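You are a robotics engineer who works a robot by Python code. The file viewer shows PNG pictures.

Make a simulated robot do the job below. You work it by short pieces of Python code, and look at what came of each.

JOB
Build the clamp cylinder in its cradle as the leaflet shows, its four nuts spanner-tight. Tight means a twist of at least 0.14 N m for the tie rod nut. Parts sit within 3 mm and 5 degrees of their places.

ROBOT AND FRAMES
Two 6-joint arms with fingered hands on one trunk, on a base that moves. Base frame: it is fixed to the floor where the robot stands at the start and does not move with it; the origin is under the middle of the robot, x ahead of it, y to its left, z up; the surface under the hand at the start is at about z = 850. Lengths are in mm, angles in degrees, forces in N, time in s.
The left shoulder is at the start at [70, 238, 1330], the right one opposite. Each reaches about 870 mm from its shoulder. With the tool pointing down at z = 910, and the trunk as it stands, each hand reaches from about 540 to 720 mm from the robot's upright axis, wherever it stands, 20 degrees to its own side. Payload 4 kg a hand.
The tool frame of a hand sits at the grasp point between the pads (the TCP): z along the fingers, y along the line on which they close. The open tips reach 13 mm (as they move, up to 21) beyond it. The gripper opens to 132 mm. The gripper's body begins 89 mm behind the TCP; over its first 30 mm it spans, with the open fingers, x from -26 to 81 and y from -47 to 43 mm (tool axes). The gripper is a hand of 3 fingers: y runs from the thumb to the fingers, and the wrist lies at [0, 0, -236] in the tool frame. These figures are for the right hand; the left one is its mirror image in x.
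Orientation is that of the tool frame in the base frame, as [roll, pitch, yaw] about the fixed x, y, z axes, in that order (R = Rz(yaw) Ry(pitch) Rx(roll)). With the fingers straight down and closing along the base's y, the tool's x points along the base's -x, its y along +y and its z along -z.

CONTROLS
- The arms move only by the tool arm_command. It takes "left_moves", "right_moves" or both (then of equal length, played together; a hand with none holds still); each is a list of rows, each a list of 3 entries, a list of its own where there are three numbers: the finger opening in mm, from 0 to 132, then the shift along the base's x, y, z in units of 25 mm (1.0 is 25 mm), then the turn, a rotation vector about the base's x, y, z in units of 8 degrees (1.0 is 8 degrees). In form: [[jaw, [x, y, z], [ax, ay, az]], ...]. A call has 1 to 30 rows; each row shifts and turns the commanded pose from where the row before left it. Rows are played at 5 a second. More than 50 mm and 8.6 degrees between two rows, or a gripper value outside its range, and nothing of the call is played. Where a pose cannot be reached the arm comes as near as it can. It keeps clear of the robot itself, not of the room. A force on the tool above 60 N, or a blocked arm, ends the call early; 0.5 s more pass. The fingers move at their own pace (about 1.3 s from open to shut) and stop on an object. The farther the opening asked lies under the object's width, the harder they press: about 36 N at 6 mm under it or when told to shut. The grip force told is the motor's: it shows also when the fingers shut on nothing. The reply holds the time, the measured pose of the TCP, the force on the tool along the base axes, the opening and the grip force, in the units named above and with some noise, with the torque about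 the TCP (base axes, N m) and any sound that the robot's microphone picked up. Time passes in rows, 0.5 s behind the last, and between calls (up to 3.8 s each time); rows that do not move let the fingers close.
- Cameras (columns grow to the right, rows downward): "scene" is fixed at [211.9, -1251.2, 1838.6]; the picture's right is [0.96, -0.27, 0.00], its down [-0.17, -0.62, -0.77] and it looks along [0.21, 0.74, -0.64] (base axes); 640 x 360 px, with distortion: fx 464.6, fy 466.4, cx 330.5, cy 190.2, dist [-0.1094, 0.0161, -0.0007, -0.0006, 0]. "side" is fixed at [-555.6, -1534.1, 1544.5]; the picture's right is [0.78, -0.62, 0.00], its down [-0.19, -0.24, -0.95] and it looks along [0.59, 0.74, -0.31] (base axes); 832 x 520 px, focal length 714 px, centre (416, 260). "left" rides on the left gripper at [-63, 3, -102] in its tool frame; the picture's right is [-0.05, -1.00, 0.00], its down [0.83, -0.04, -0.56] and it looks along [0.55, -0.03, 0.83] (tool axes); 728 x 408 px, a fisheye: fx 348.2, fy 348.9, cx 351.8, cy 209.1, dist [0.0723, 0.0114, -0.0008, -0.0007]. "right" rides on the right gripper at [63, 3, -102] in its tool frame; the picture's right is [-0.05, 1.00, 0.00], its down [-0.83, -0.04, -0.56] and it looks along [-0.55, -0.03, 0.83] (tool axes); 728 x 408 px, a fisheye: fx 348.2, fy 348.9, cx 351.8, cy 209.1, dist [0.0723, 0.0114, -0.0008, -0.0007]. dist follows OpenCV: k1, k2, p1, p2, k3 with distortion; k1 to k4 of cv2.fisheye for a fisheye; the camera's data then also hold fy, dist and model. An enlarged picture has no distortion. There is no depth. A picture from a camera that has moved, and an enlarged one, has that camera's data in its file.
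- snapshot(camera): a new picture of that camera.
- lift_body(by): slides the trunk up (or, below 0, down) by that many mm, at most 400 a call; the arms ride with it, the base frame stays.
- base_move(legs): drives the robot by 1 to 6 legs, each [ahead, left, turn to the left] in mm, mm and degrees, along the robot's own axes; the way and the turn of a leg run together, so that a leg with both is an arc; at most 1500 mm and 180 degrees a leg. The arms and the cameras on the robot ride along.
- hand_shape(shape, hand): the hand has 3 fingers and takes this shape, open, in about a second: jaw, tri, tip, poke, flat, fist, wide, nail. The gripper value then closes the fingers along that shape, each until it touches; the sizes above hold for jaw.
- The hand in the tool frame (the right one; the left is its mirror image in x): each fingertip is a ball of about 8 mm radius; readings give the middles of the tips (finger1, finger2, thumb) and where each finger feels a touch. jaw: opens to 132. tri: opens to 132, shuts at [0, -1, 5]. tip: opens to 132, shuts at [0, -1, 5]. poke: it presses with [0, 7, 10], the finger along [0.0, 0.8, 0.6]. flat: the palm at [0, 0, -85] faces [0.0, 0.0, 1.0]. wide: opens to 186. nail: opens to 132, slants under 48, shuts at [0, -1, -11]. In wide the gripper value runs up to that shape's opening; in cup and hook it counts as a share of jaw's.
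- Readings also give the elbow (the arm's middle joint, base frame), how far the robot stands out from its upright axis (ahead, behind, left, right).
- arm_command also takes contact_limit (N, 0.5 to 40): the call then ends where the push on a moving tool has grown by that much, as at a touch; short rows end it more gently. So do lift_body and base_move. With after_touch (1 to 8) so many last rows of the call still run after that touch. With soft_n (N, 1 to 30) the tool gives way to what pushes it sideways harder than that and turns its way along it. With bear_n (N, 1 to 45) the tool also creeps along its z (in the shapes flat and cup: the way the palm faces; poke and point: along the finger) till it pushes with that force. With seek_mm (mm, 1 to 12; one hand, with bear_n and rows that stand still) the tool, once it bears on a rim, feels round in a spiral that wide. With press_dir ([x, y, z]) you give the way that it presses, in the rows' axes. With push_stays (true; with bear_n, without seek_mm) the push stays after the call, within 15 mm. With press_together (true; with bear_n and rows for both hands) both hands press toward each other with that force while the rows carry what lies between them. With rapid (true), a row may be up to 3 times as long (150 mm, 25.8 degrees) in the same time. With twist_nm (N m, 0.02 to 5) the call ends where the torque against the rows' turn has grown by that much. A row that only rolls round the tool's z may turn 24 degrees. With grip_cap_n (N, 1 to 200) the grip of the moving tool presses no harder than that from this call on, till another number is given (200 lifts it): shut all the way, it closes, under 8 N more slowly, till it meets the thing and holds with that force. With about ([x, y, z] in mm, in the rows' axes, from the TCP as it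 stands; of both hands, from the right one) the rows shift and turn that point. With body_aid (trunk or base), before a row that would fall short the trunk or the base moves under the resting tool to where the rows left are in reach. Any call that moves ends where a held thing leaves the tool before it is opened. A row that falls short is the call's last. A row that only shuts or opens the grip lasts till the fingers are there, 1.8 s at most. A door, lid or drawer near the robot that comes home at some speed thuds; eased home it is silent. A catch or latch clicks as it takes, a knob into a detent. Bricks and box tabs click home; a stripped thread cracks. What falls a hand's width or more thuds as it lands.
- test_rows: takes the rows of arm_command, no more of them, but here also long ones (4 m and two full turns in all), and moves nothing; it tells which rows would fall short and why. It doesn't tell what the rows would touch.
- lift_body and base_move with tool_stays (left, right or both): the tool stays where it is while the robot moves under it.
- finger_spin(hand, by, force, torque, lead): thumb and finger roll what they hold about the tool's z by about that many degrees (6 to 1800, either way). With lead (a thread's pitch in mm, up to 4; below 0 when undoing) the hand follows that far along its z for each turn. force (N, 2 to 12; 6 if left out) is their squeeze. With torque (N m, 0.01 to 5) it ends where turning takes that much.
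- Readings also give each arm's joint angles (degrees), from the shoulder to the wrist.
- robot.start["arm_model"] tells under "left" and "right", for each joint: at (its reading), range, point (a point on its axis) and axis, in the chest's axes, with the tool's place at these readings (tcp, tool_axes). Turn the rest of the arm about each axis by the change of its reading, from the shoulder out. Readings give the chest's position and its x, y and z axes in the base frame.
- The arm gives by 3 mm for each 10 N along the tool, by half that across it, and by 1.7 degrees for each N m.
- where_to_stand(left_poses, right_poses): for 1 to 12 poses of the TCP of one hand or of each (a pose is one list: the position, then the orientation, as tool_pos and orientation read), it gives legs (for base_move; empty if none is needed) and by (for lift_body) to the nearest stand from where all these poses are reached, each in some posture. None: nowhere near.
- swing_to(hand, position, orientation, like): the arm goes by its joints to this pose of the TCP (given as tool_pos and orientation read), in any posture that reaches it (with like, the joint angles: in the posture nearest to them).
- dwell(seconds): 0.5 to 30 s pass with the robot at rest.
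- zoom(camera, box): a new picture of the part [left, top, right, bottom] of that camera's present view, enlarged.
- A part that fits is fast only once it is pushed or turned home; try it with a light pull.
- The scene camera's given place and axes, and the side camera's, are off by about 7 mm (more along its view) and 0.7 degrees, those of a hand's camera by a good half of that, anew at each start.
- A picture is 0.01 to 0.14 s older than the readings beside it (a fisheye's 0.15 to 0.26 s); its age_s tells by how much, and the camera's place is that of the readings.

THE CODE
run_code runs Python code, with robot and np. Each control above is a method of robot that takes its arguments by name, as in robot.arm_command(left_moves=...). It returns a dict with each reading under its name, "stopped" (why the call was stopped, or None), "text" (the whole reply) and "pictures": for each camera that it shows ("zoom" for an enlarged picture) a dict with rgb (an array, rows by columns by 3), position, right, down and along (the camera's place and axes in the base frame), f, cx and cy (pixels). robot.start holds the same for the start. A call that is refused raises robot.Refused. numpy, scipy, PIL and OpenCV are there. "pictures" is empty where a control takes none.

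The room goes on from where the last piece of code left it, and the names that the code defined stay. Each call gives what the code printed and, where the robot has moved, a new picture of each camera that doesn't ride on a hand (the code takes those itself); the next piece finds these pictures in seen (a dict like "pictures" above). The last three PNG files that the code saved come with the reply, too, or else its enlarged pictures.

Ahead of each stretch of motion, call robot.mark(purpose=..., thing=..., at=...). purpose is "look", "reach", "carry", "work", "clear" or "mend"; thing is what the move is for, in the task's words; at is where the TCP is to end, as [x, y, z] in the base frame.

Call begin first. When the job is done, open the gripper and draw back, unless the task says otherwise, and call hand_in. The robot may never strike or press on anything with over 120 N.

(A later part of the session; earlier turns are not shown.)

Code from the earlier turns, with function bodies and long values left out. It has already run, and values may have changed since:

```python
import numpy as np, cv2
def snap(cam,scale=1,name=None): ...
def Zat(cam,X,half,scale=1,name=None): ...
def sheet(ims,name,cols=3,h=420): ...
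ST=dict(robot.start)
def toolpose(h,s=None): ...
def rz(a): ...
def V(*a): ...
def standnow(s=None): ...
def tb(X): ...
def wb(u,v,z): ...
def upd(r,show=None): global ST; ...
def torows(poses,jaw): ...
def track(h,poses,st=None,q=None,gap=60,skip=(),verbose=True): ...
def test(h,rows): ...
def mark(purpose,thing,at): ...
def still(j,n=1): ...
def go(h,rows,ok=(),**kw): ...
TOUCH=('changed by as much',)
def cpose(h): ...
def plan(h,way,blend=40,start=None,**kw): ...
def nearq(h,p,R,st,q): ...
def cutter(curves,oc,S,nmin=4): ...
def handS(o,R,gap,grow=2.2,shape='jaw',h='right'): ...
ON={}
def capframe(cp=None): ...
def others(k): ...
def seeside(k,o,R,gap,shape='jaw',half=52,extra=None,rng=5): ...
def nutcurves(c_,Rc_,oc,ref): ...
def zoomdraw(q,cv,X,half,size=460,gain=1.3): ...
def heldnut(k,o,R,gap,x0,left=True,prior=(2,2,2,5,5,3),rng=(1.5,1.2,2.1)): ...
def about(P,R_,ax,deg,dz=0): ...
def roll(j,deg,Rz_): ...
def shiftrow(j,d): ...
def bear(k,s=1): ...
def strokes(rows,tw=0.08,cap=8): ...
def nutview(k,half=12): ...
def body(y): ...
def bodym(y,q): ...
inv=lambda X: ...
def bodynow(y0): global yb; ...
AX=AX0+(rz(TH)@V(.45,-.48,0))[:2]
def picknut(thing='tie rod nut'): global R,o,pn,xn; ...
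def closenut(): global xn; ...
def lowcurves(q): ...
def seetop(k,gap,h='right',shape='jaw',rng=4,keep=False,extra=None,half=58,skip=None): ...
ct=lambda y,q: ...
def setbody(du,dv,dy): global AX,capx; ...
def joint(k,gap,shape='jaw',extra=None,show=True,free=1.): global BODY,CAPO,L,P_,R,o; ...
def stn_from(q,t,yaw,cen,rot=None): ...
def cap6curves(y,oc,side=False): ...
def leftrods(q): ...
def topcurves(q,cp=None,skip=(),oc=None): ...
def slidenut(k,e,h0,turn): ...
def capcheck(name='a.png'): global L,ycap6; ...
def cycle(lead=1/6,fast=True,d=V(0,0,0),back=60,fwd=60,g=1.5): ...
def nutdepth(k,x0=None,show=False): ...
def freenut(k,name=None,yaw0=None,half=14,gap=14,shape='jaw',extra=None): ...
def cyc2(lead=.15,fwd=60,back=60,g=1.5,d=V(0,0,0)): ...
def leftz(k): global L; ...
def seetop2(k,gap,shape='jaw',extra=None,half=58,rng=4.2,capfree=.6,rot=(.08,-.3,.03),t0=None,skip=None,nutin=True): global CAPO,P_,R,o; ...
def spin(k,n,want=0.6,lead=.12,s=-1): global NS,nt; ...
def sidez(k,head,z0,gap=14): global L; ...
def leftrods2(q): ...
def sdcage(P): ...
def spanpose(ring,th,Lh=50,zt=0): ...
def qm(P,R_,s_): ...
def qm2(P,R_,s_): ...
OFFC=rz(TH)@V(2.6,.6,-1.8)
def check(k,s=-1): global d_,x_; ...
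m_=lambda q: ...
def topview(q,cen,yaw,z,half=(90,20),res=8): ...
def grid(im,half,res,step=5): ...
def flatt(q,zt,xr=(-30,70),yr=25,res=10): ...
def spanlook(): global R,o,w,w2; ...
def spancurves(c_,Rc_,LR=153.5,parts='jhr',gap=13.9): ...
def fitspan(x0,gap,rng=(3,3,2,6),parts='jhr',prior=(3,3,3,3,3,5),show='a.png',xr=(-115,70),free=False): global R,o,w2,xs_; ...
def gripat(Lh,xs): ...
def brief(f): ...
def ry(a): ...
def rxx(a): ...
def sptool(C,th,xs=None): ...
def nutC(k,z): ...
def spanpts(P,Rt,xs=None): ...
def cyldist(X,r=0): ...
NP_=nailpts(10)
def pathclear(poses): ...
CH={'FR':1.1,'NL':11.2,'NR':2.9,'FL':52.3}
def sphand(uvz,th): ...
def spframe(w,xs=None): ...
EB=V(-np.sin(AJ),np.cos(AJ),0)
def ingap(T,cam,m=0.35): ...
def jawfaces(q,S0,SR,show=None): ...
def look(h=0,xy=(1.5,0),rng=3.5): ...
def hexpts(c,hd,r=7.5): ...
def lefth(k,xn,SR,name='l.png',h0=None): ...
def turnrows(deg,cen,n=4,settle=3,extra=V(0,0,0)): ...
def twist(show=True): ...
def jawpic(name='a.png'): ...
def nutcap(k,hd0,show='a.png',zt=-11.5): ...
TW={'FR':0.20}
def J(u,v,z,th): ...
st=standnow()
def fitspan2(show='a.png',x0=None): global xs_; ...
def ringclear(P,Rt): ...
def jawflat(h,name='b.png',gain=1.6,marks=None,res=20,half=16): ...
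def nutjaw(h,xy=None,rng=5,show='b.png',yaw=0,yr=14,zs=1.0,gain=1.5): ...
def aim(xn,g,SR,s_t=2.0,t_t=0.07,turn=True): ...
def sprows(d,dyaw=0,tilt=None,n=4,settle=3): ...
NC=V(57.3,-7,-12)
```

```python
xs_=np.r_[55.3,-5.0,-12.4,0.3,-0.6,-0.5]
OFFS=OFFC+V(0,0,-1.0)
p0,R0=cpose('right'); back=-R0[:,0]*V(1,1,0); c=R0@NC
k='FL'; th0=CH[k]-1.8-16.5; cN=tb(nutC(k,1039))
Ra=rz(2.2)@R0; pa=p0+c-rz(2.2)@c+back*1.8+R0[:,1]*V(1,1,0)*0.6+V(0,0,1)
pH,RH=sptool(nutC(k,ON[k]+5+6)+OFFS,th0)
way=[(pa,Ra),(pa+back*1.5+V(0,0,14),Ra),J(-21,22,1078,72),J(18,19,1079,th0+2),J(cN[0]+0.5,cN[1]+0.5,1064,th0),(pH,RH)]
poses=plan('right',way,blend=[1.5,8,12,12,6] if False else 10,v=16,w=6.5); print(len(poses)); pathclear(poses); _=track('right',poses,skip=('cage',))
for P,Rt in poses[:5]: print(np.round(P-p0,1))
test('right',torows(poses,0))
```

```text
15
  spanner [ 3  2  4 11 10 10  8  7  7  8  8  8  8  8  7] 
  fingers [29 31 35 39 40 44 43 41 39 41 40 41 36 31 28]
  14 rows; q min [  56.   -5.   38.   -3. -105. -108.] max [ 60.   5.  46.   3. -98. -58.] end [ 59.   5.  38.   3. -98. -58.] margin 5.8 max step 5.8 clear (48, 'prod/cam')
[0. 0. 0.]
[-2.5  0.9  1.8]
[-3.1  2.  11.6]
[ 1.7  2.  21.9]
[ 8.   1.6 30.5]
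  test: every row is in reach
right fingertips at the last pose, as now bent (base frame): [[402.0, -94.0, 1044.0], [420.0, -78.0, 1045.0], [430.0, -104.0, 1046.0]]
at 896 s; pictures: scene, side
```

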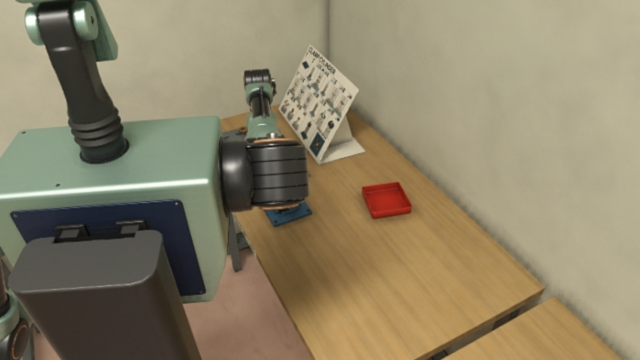

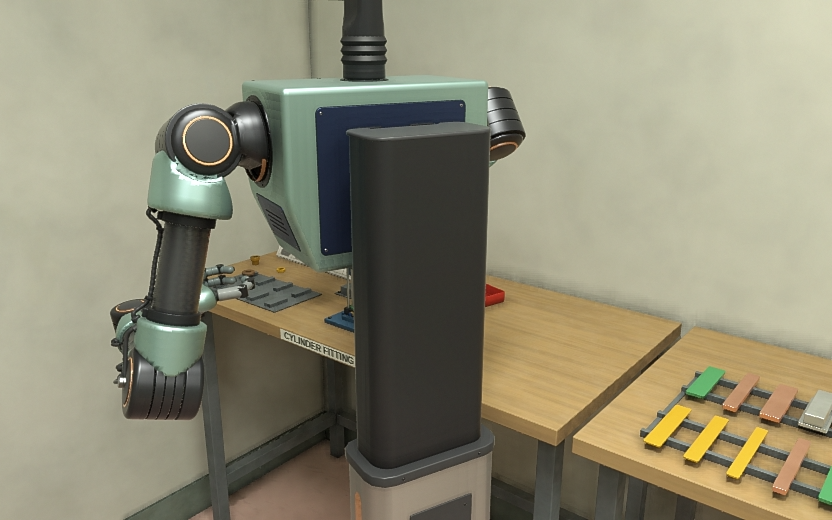

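```python
mark('carry','spanner',pH)
def exitposes(p0,R0,NC,dturn=2.2,bk=1.8,side=0.6):
    back=-R0[:,0]*V(1,1,0); c=R0@NC; sd=R0[:,1]*V(1,1,0)*side
    ps=[(p0,R0)]
    for f,z,b2 in ((0.5,0,0),(1,0.3,0),(1,1.8,0.3),(1,5,0.8),(1,10,1.2),(1,16,1.5)):
        Q=rz(dturn*f); ps.append((p0+c-Q@c+back*(bk*f+b2)+sd*f+V(0,0,z),Q@R0))
    return ps
ex=exitposes(p0,R0,NC)
rest=plan('right',way[2:],start=ex[-1],blend=10,v=15,w=6.5,acc=0.6)
poses=ex+rest[1:]; pathclear(poses)
r=go('right',torows(poses,0)+still(0,3))
fitspan2('a.png'); xs_[3]=0.3
xn,g,SR=nutjaw(5,(0,0),rng=4.5,zs=1.5,yr=25)
q=Zat('left',V(AX[0],AX[1],1035),40,name='l.png')
```

```text
spanner [ 3  2  2  1  1  3  9 12 11  9 10  7  7  8  8  9  8  8  7] 
  fingers [29 29 30 31 32 35 37 39 39 42 44 42 40 40 40 41 38 32 28]
t=900.6 right tb=[  68.18   52.7  1032.5 ] pos=[420.1, -95.9, 1032.5] ori=[179.8, -0.6, -133.9] F=[-1.5, 0.4, -0.3] T=[-0.01, 0.0, 0.01] gap=8.2 grip=15.8 q=[  57.    5.   43.    3. -100.  -58.]
   stopped: None | left_mean force: [-0.12, 0.16, 0.02] | right_mean force: [0.23, 0.29, -0.68] | right_touch: [[12.3, 5.4, -11.0], [-12.1, 5.7, -11.0], [0.2, -8.4, -11.0]] | right joints allow a turn about the tool's z of: [230.0, -110.0]
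  spanner in tool [ 55.37  -4.86 -13.32   3.56  -0.28  -0.83] med 0.63
  nut: along/across jaws -0.95 1.04 yaw -2.3 under jaws 6.6 tilt [-0.3  0.2] med 0.42
at 901 s; pictures: scene, side, a.png, b.png, l.png
```

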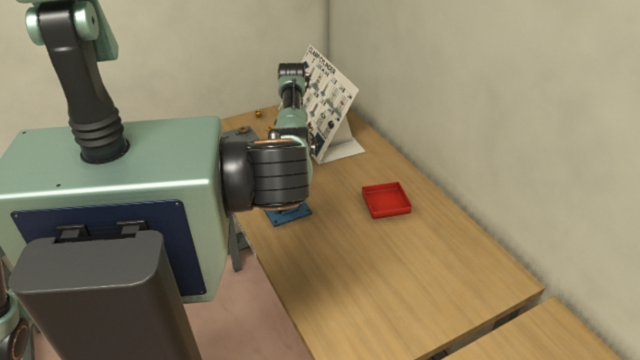

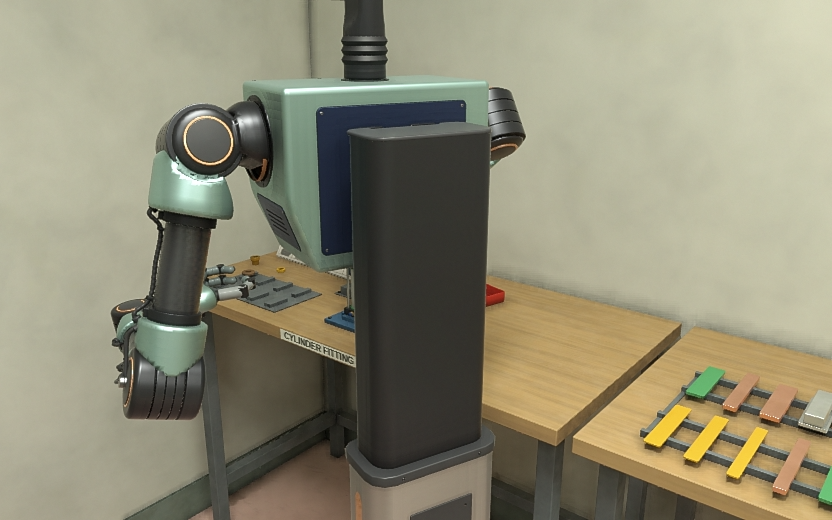

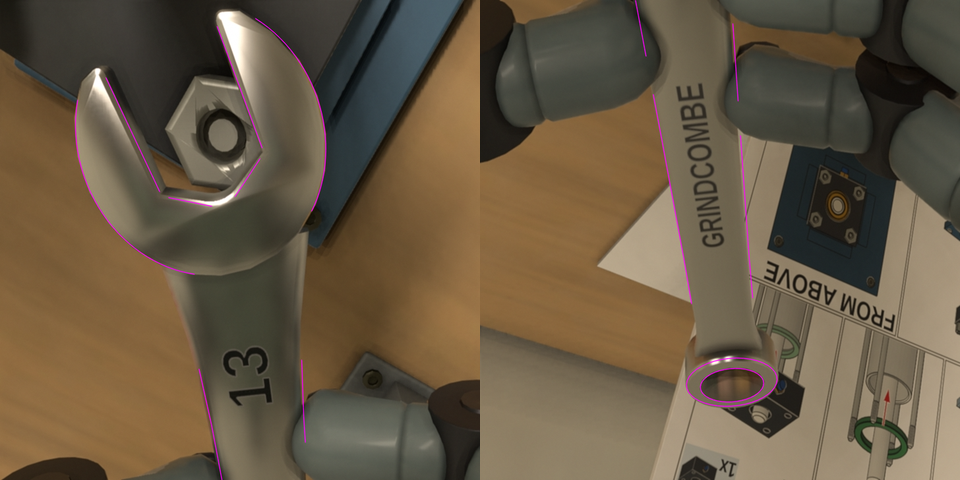

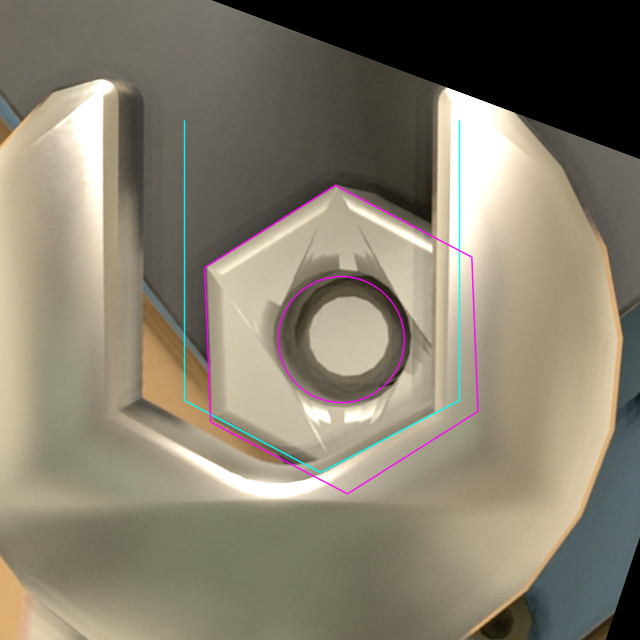

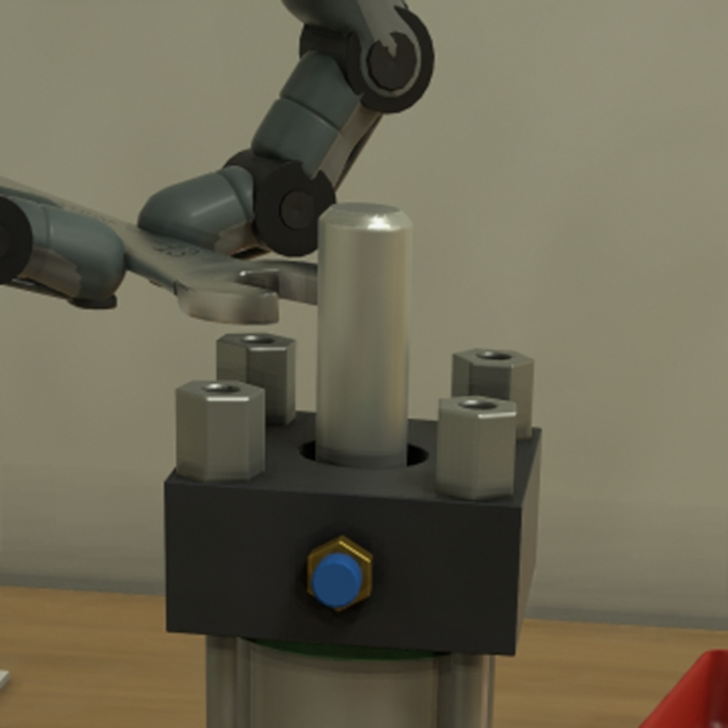

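```python
xs_[3]=3.5
xn,g,SR=nutjaw(6.5,(-0.7,1.5),rng=1.5,zs=1.0,yr=4,yaw=-2,show=None)
d,dy,tilt=aim(xn,g,SR); print(d,dy,tilt)
mark('reach','tie rod nut',cpose('right')[0]+d+V(0,0,-12))
r=go('right',sprows(d*0.9+V(0,0,-4.6),dy,tilt,n=5),ok=TOUCH)
fitspan2('a.png')
xn,g,SR=nutjaw(1.5,(1.8,-0.5),rng=3.6,yr=5)
q=Zat('left',V(AX[0],AX[1],1035),40,name='l.png')
```

```text
nut: along/across jaws -1.04 1.31 yaw -2.3 under jaws 6.6 tilt [-0.4  3.4] med 0.42
[0.19 3.3  0.  ] 2.2754177113064737 [2.56 2.22 0.  ]
t=902.3 right tb=[  66.4    60.36 1029.4 ] pos=[416.7, -88.8, 1029.4] ori=[176.8, 0.0, -131.5] F=[0.8, 0.1, -0.8] T=[-0.02, 0.02, 0.01] gap=8.6 grip=15.8 q=[ 56.   6.  45.   6. -99. -60.]
   stopped: None | left_mean force: [0.36, -0.02, -0.1] | right_mean force: [-0.16, 0.31, -0.89] | right_touch: [[11.3, 6.3, -11.1], [-12.1, 5.4, -11.3], [0.0, -8.0, -12.3]] | right joints allow a turn about the tool's z of: [230.0, -110.0]
  spanner in tool [ 55.22  -5.32 -15.19   2.52   1.43  -1.18] med 0.65
  nut: along/across jaws 1.08 -0.55 yaw 0.8 under jaws 4.7 tilt [-1.3 -0.8] med 0.34
at 902 s; pictures: scene, side, a.png, b.png, l.png
```

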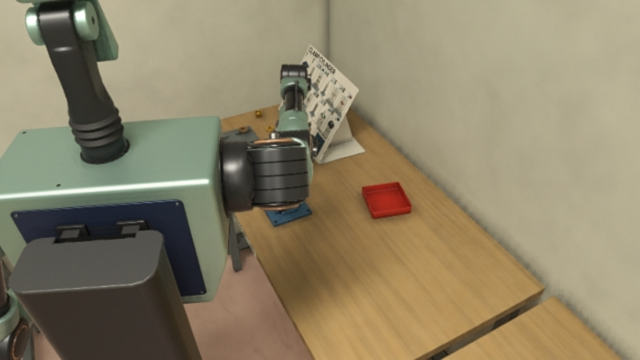

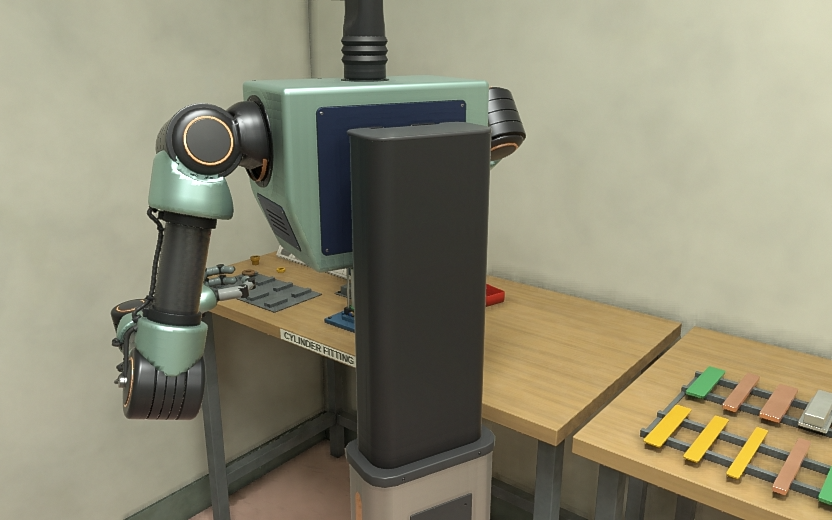

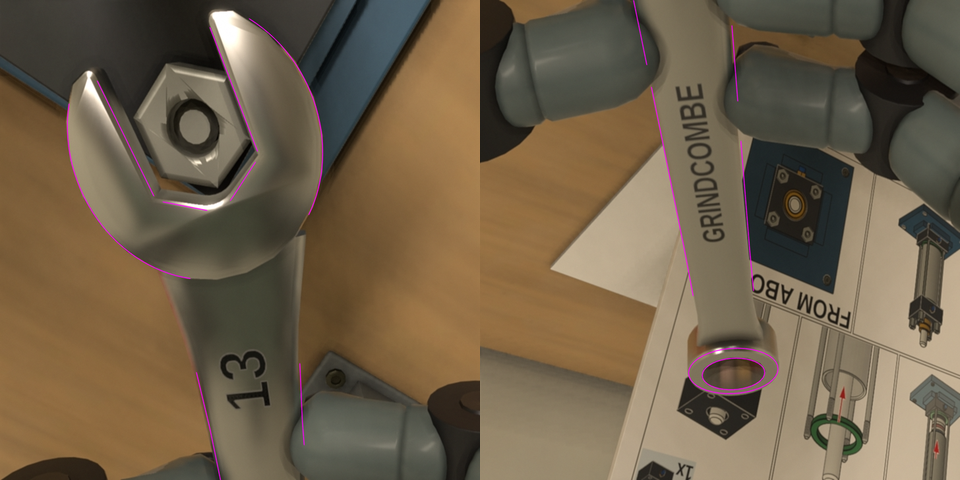

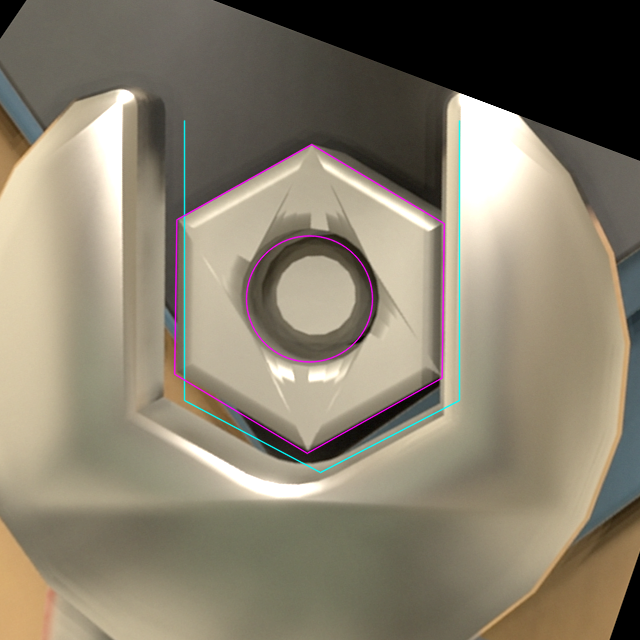

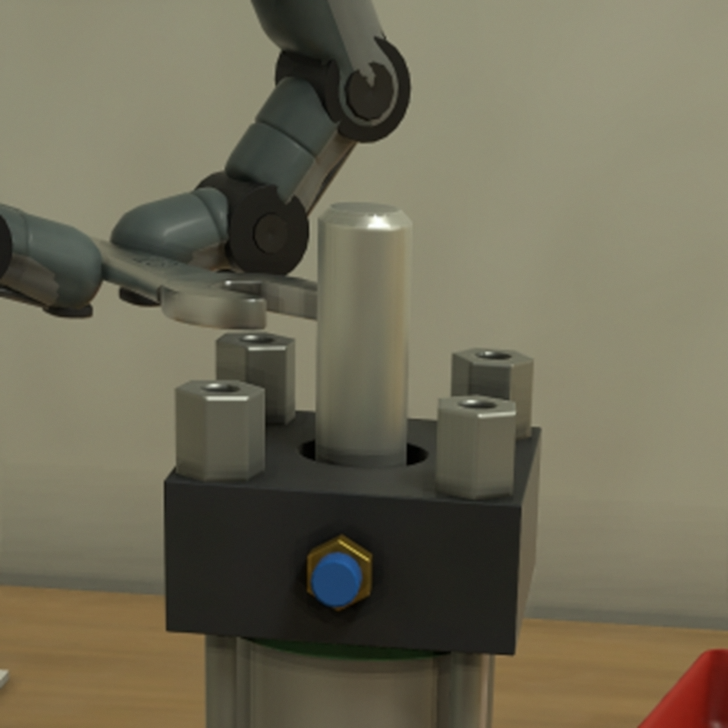

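```python
d,dy,tilt=aim(xn,g,SR,s_t=1.8,turn=False); print(d,tilt)
r=go('right',sprows(d*0.7+V(0,0,-3.6),n=3),ok=TOUCH)
fitspan2(None)
xn,g,SR=nutjaw(1,(1.6,-0.5),rng=2.7,yr=4)
```

```text
[0.86 0.41 0.  ] [ 0.5  -1.44  0.  ]
t=903.6 right tb=[  67.86   59.12 1024.9 ] pos=[418.4, -89.7, 1024.9] ori=[176.8, 0.0, -131.5] F=[0.3, -0.1, -0.7] T=[-0.06, 0.04, -0.02] gap=8.6 grip=16.3 q=[ 56.   6.  44.   6. -98. -61.]
   stopped: None | left_mean force: [-0.17, -0.23, -0.26] | right_mean force: [-0.29, -0.26, -1.06] | right_touch: [[12.3, 5.4, -11.1], [-12.2, 6.3, -10.7], [1.1, -7.6, -11.5]] | right joints allow a turn about the tool's z of: [230.0, -110.0]
  spanner in tool [ 55.21  -5.32 -15.38   2.69   1.64  -1.18] med 0.58
  nut: along/across jaws 1.61 -0.44 yaw 0.9 under jaws 3.2 tilt [-1.5 -0.5] med 0.37
at 904 s; pictures: scene, side, b.png
```

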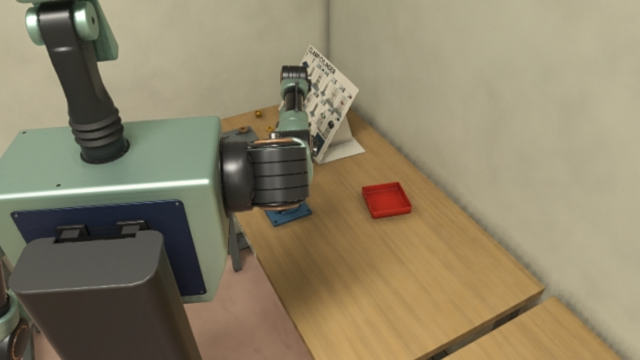

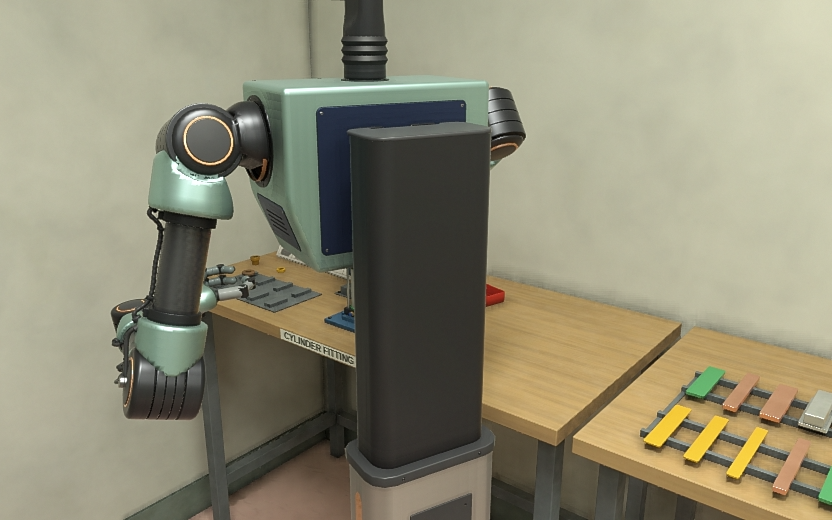

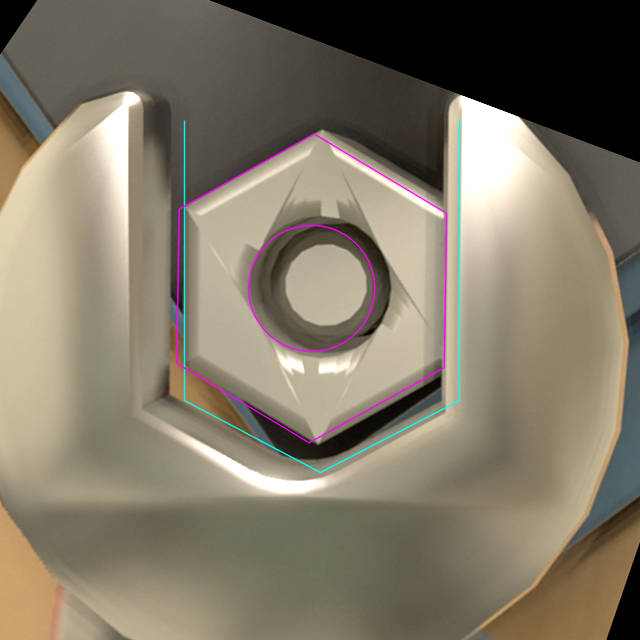

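```python
d=SR@(0.15*EB); d[2]=0
rows=[shiftrow(0,V(0,0,-z)+d*f) for z,f in ((0.8,.7),(1.2,.3),(1.8,0),(2.0,0),(1.7,0))]+still(0,3)
r=go('right',rows,ok=TOUCH,contact_limit=2.0)
NC=V(56.9,-5.8,-14); twist(); jawpic()
```

```text
t=905.4 right tb=[  68.88   60.94 1019.  ] pos=[419.0, -87.7, 1019.0] ori=[176.8, 0.0, -131.6] F=[-0.5, -0.1, 0.1] T=[-0.03, 0.0, -0.01] gap=8.4 grip=16.2 q=[ 56.   6.  42.   6. -97. -61.]
   stopped: None | left_mean force: [-0.18, -0.11, 0.03] | right_mean force: [-0.78, -0.14, -0.57] | right_touch: [[11.6, 5.9, -10.5], [-11.4, 5.5, -10.3], [0.1, -8.2, -12.4]] | right joints allow a turn about the tool's z of: [230.0, -110.0]
  twist 0.022 (couple -0.010, sideways 0.46 N, along 0.62 N, z -0.57) heading 35.9 [[12.3, 10.8, -10.8], [-12.6, 11.3, -11.3], [0.3, -14.0, -11.8]]
at 905 s; pictures: scene, side, a.png
```

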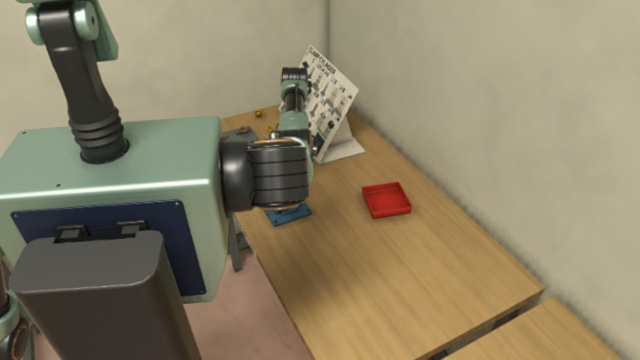

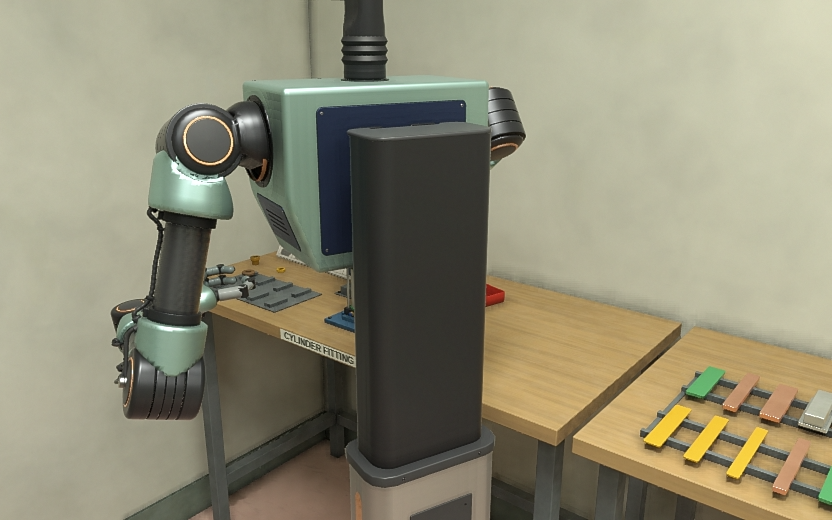

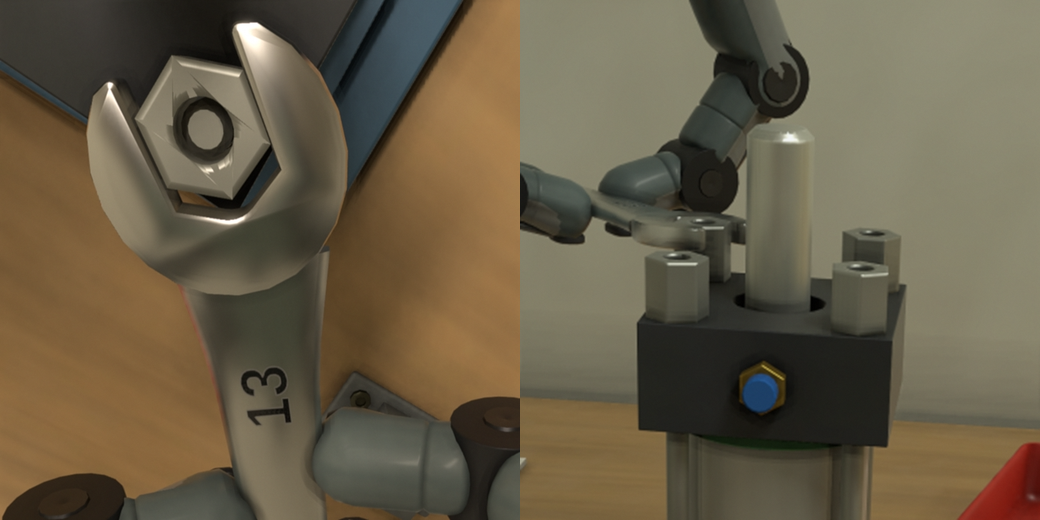

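```python
NC=V(57.5,-6.6,-14)
mark('work','tie rod nut',cpose('right')[0]+(lambda c:c-rz(-30)@c)(toolpose('right')[1]@NC))
r=go('right',turnrows(-16,NC*V(0.88,1,1),n=7,settle=3,extra=V(0,0,-0.8)),ok=TOUCH+('torque','twist'),twist_nm=0.2)
twist(); NC=V(57.3,-8.5,-14); nutcap('FL',45,zt=-14); q=Zat('left',V(AX[0],AX[1],1030),40,name='l.png')
```

```text
t=907.5 right tb=[  77.16   49.78 1019.1 ] pos=[429.5, -96.8, 1019.1] ori=[176.6, 0.1, -147.5] F=[-2.2, 1.0, 0.1] T=[-0.02, 0.03, 0.08] gap=7.8 grip=16.4 q=[ 53.   7.  48.   7. -99. -45.]
   stopped: None | left_mean force: [0.12, -0.04, -0.09] | right_mean force: [-2.07, 0.87, 0.63] | right_touch: [[11.3, 5.1, -10.6], [-12.3, 6.3, -11.4], [0.2, -8.4, -11.8]] | right joints allow a turn about the tool's z of: [210.0, -120.0]
  twist 0.196 (couple 0.080, sideways 1.88 N, along 1.28 N, z 0.63) heading 20.0 [[12.3, 10.8, -10.8], [-12.0, 11.5, -10.1], [0.3, -14.0, -11.8]]
  nut heading 50.2 cap yaw -1.8 (edges 9.5 8.7) -> against cap 52.0; nut in tool [ 57.8  -8.7 -13.2] med 0.77 0.09
at 908 s; pictures: scene, side, a.png, l.png
```

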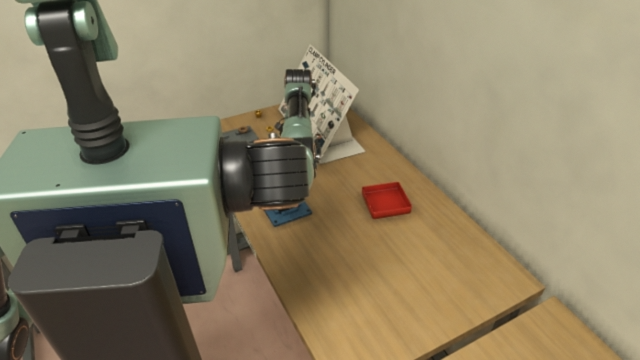

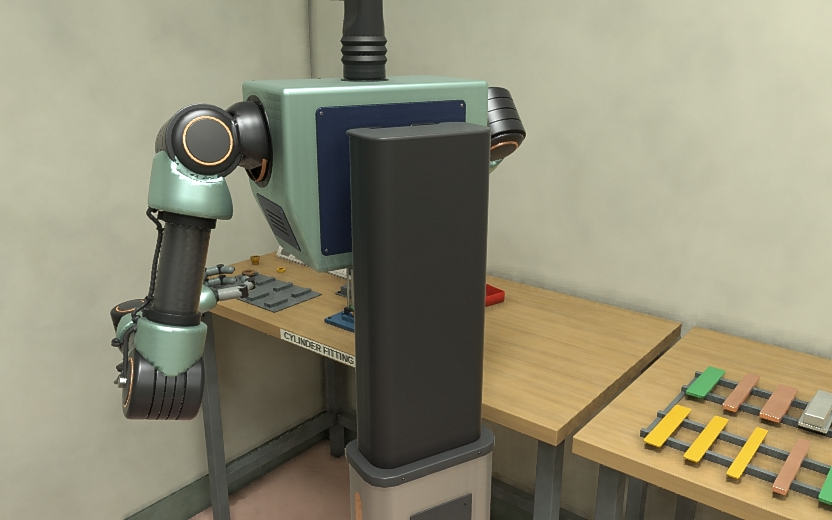

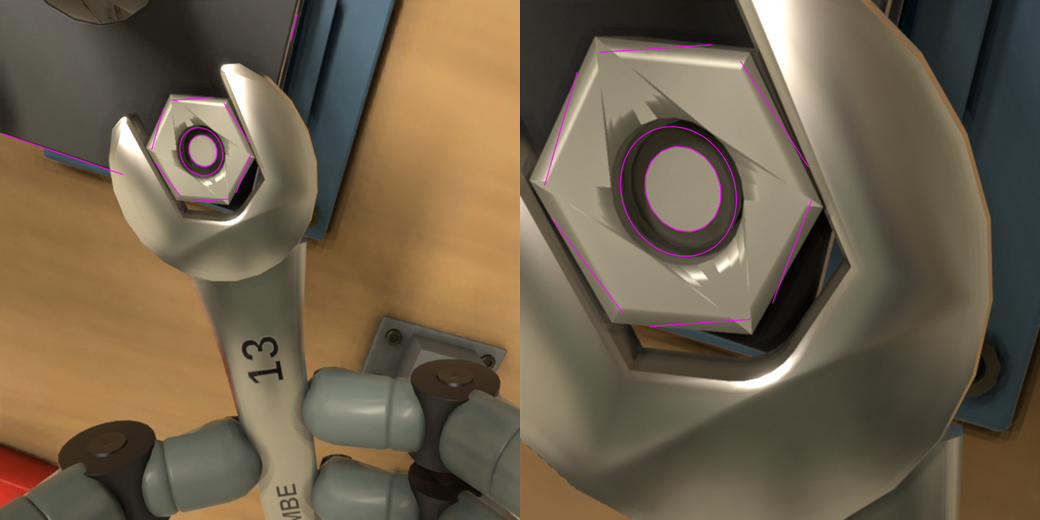

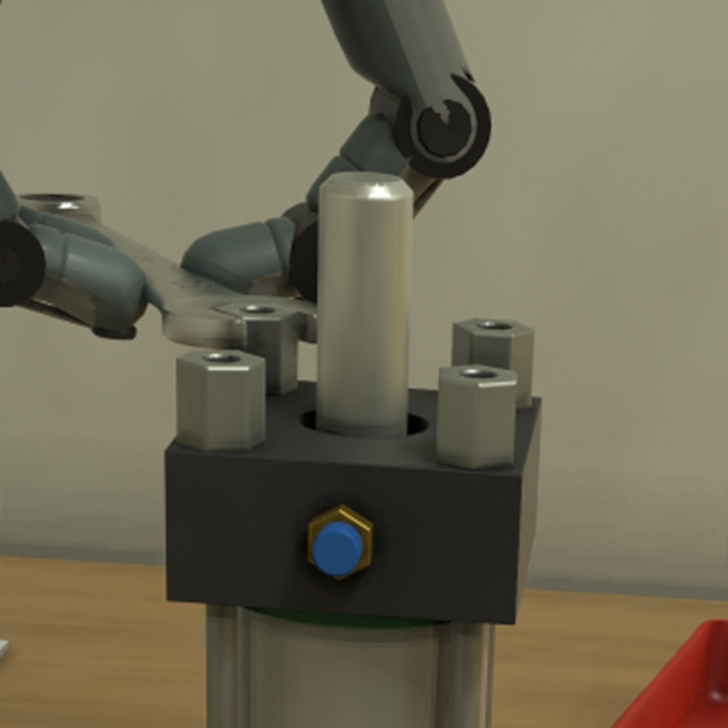

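```python
NC=V(57.8,-8.7,-14)
o,R=toolpose('right')
r=go('right',turnrows(-5,NC*V(0.85,1,1),n=3,settle=3,extra=R[:,0]*V(1,1,0)*0.2),ok=TOUCH+('torque','twist'),twist_nm=0.12)
twist(); NC=V(57.6,-9.8,-14); nutcap('FL',40,zt=-13.5)
```

```text
t=908.8 right tb=[  78.52   44.36 1017.2 ] pos=[432.0, -101.8, 1017.2] ori=[176.5, -0.2, -152.4] F=[-0.1, 1.8, 0.5] T=[-0.07, 0.01, 0.09] gap=7.8 grip=16.1 q=[ 52.   8.  50.   7. -99. -40.]
   stopped: None | left_mean force: [0.07, 0.05, 0.06] | right_mean force: [-0.29, 2.43, 0.75] | right_touch: [[11.6, 6.3, -10.7], [-12.0, 7.1, -11.1], [0.5, -8.4, -11.8]] | right joints allow a turn about the tool's z of: [210.0, -130.0]
  twist 0.214 (couple 0.090, sideways 2.33 N, along -0.87 N, z 0.75) heading 15.1 [[12.1, 11.0, -8.6], [-12.5, 11.9, -9.7], [0.3, -14.0, -11.8]]
  nut heading 37.4 cap yaw -1.8 (edges 9.2 8.5) -> against cap 39.2; nut in tool [ 57.7  -8.3 -17.2] med 0.42 0.09
at 909 s; pictures: scene, side, a.png
```

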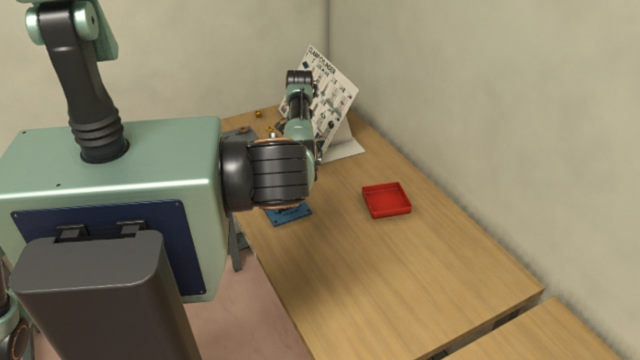

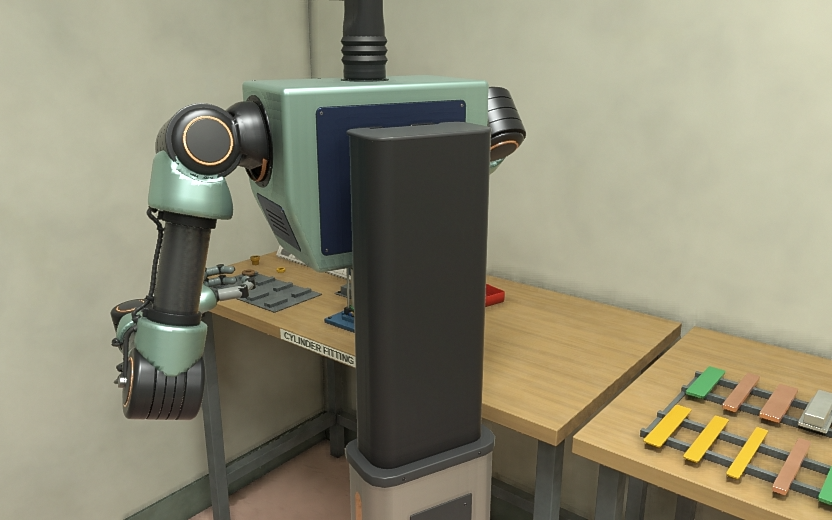

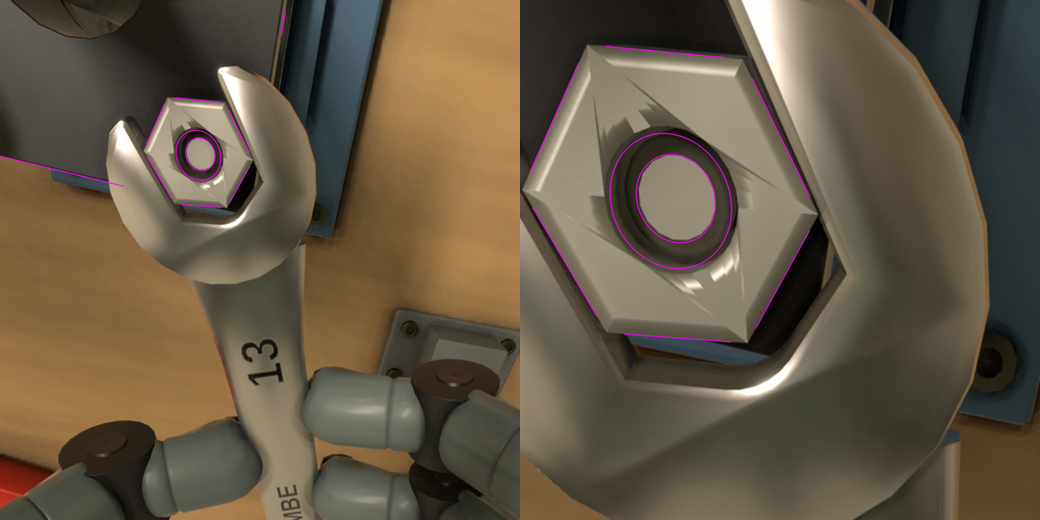

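```python
TW['FL']=0.21; CH['FL']=37.4
NC=V(57.7,-8.8,-14)
o,R=toolpose('right')
r=go('right',turnrows(8.5,NC*V(0.72,1,1),n=5,settle=2,extra=R[:,0]*V(1,1,0)*-0.3),ok=TOUCH)
NC=V(57.3,-6.5,-14); twist(); jawpic()
```

```text
t=910.3 right tb=[  75.08   49.63 1019.5 ] pos=[427.5, -97.4, 1019.5] ori=[176.4, 0.0, -144.4] F=[-0.3, 0.4, -0.1] T=[-0.01, 0.01, 0.01] gap=7.9 grip=15.7 q=[ 53.   7.  48.   7. -99. -48.]
   stopped: None | left_mean force: [0.29, -0.01, 0.21] | right_mean force: [-0.36, 0.07, -0.69] | right_touch: [[12.1, 5.9, -10.0], [-12.2, 6.9, -11.1], [-0.2, -7.5, -11.9]] | right joints allow a turn about the tool's z of: [220.0, -120.0]
  twist 0.027 (couple 0.010, sideways 0.22 N, along 0.25 N, z -0.69) heading 23.1 [[12.1, 11.7, -9.8], [-12.6, 11.6, -11.0], [0.3, -14.0, -11.8]]
at 910 s; pictures: scene, side, a.png
```

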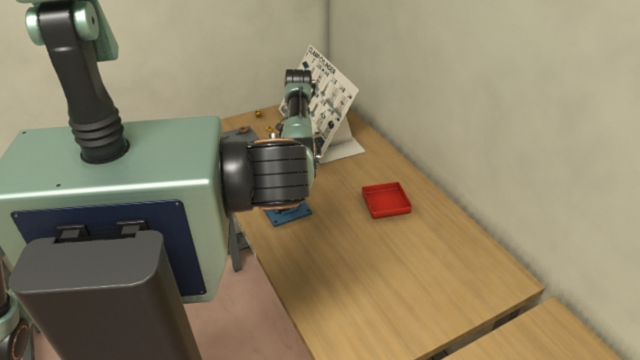

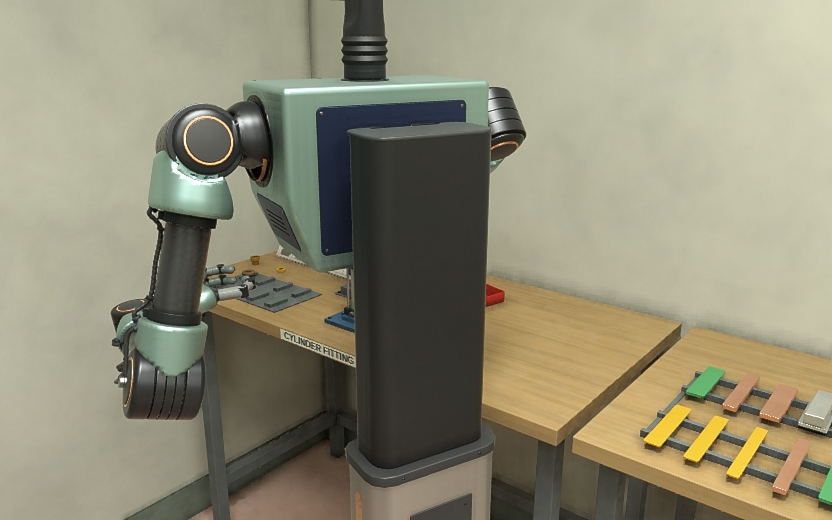

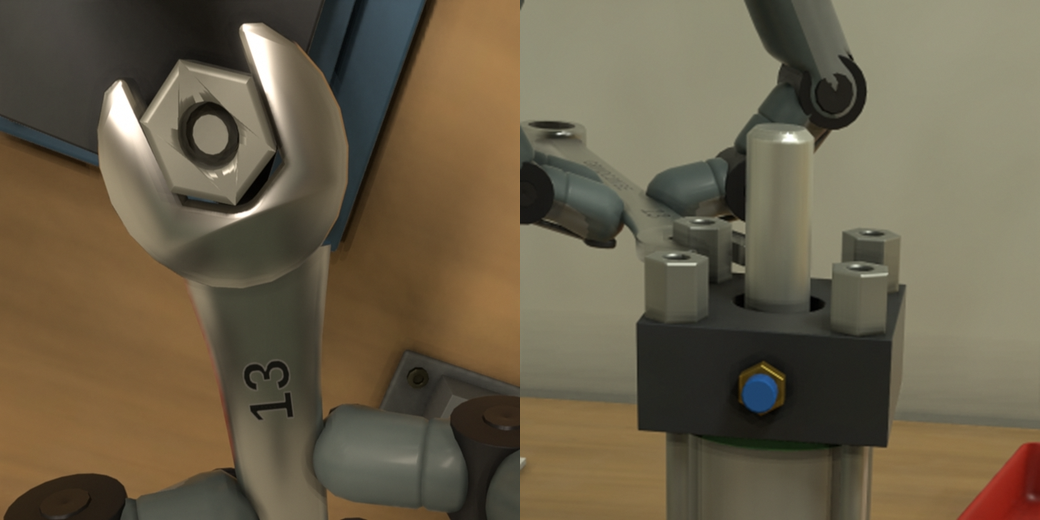

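```python
xs_=np.r_[55.3,-5.2,-10.5,3,-3,-1]
p0,R0=cpose('right')
def exitposes(p0,R0,NC,dturn=2.2,bk=1.8,side=0.6):
    back=-R0[:,0]*V(1,1,0); c=R0@NC; sd=R0[:,1]*V(1,1,0)*side
    ps=[(p0,R0)]
    for f,z,b2 in ((0.6,0.3,0),(1,1.8,0.3),(1,5,0.8),(1,9.5,1.2),(1,15,1.5),(1,22,1.5)):
        Q=rz(dturn*f); ps.append((p0+c-Q@c+back*(bk*f+b2)+sd*f+V(0,0,z),Q@R0))
    return ps
ex=exitposes(p0,R0,NC,dturn=0.8,bk=1.2,side=0)
mid=J(25,19,1074,8)
poses=ex+plan('right',[mid],start=ex[-1],v=12,w=6,acc=0.7)[1:]
pathclear(poses); qa=track('right',poses,skip=('cage',))
stH=(st[0],st[1],st[2],1493)
print([ (z,np.round(nearq('right',*mid,(st[0],st[1],st[2],z),qa[-1]))) for z in (1393,1440,1493)])
k='NR'; th0=CH[k]-1.8-16.5-60; cN=tb(nutC(k,1039))
pH,RH=sptool(nutC(k,ON[k]+5+7)+OFFS,th0)
wayB=[J(16,6,1083,-12),J(-16,-20,1081,-62),J(cN[0]-0.5,cN[1]-0.5,1066,th0),(pH,RH)]
posesB=plan('right',wayB,start=mid,blend=12,v=16,w=7); pathclear(posesB); _=track('right',posesB,st=stH,q=nearq('right',*mid,stH,qa[-1]),skip=('cage',))
mark('carry','spanner',pH)
r=go('right',torows(poses,0))
upd(robot.lift_body(by=100,tool_stays='both'))
st=standnow(); print(st,ST['right_fingertips'],ST['right_touch'])
fitspan2('a.png')
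```

```text
spanner [ 0  0  1  1  1  1  7 11 11  9 10] 
  fingers [26 27 28 29 31 33 36 38 40 42 44]
  10 rows; q min [  54.    7.   43.    7. -106.  -49.] max [ 56.   9.  52.  10. -96. -32.] end [  54.    9.   52.   10. -106.  -32.] margin 9.3 max step 5.6 clear (42, 'prod/cam')
[(1393, array([  54.,    9.,   52.,   10., -106.,  -32.])), (1440, array([ 52.,   9.,  47.,  10., -99., -33.])), (1493, array([ 52.,   8.,  37.,   9., -89., -35.]))]
  spanner [10  8  7  9 12 12 11 12 11 11 10 10  4  6  6  6] 
  fingers [44 43 42 42 44 39 34 30 28 28 31 35 32 32 24 20]
  15 rows; q min [  19.    5.   37.    4. -107.  -35.] max [ 52.  10.  91.  11. -89.  55.] end [  19.    5.   89.    4. -104.   55.] margin 7.8 max step 7.9 clear (38, 'prod/finger')
t=912.8 right tb=[  78.26   32.13 1056.4 ] pos=[434.4, -113.8, 1056.4] ori=[177.0, -2.8, -159.8] F=[-2.7, 1.4, -4.9] T=[0.08, -0.14, 0.15] gap=5.7 grip=16.7 q=[  52.    9.   56.   10. -107.  -33.]
   stopped: None | right_touch: [[6.5, 4.0, -3.2], [-12.3, 5.7, -11.8], [2.0, -10.4, -4.0]] | right joints allow a turn about the tool's z of: [200.0, -140.0]
   stopped: None | right_touch: [[6.8, 4.0, -3.8], [-11.2, 6.4, -12.7], [2.5, -9.9, -4.9]]
(38.8, -717.6, 81.7, 1491.7) [[12.4, 9.4, -10.7], [-12.6, 10.9, -10.7], [-0.5, -15.2, -11.2]] [[6.8, 4.0, -3.8], [-11.2, 6.4, -12.7], [2.5, -9.9, -4.9]]
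  spanner in tool [55.86 -4.56 -5.42  0.21 -7.52 -0.56] med 1.10
at 915 s; pictures: scene, side, a.png
```

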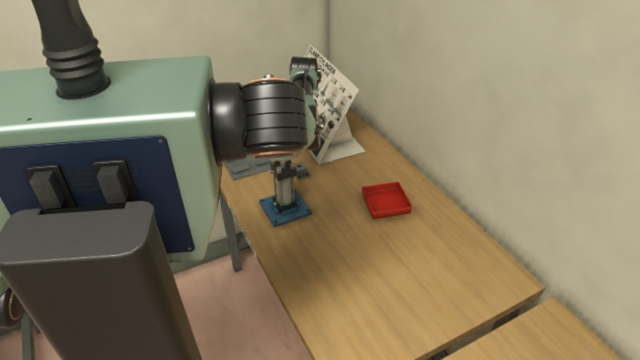

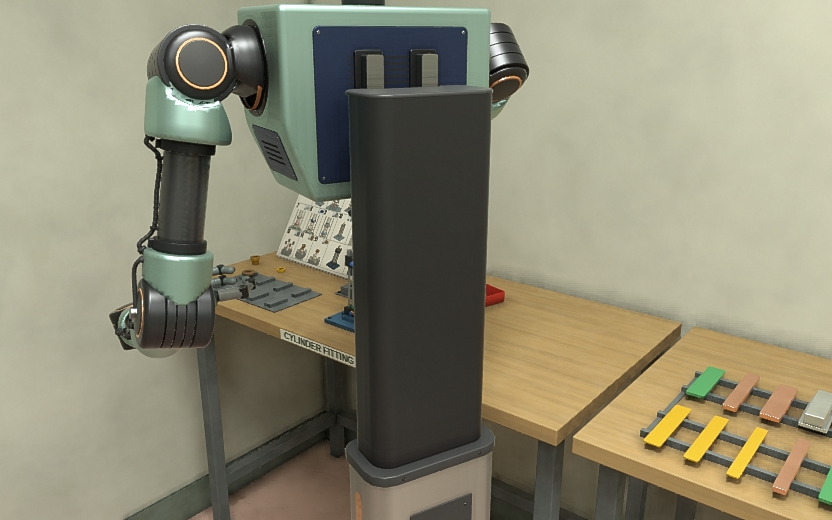

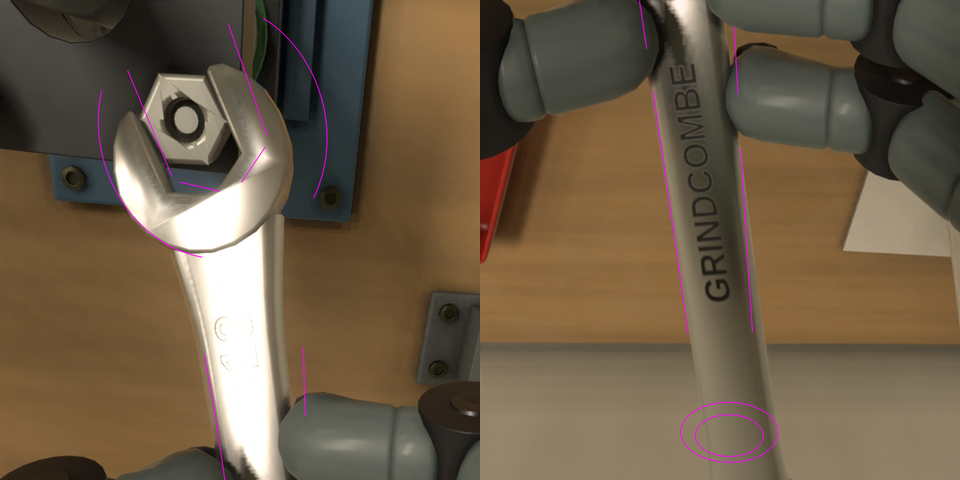

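```python
print(ST['text'])
w=snap('right',name='a.png'); pl=snap('left')
q=Zat('left',wb(20,10,1040),70,name='l.png')
q2=Zat('scene',V(AX[0],AX[1],950),130); q3=Zat('side',V(AX[0],AX[1],950),130)
sheet([q2['rgb'],q3['rgb'],pl['rgb']],'b.png',3,400)
```

```text
t: 914.7
left_tool_pos: [8.7, -284.4, 1079.6]
left_orientation: [-0.8, 83.9, 12.6]
left_contact_force: [0.4, 1.2, -0.2]
left_ft_torque: [0.02, 0.02, 0.02]
left_finger_gap: 29.4
left_finger_force: 0.0
left_shape: nail
left_fingertips: [[-11.8, 23.3, -11.7], [12.1, 22.8, -11.1], [-0.3, -24.1, -12.0]]
left_joint angles: [-10.9, 10.9, 0.0, 83.5, 113.7, -72.6, -20.3]
left_elbow: [-253.5, -634.7, 1176.9]
right_tool_pos: [435.6, -114.0, 1057.5]
right_orientation: [177.0, -2.8, -159.7]
right_contact_force: [-2.5, 1.0, -4.7]
right_ft_torque: [0.05, -0.09, 0.11]
right_finger_gap: 6.2
right_finger_force: 16.4
right_shape: nail
right_fingertips: [[12.4, 9.4, -10.7], [-12.6, 10.9, -10.7], [-0.5, -15.2, -11.2]]
right_touch: [[6.8, 4.0, -3.8], [-11.2, 6.4, -12.7], [2.5, -9.9, -4.9]]
right_joint angles: [49.7, 8.5, 0.0, 42.8, 9.5, -91.7, -34.5]
right_elbow: [367.6, -430.1, 1312.0]
trunk travel left (down, up): [-938.0, 2.0]
robot x, y, heading: [38.8, -717.6, 81.7]
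stands out: [721.0, 255.0, 365.0, 365.0]
chest position: [38.1, -711.6, 1491.7]
chest axes: [[0.1442, 0.9896, -0.003], [-0.9896, 0.1442, -0.0002], [0.0003, 0.003, 1.0]]
at 915 s; pictures: a.png, l.png
```

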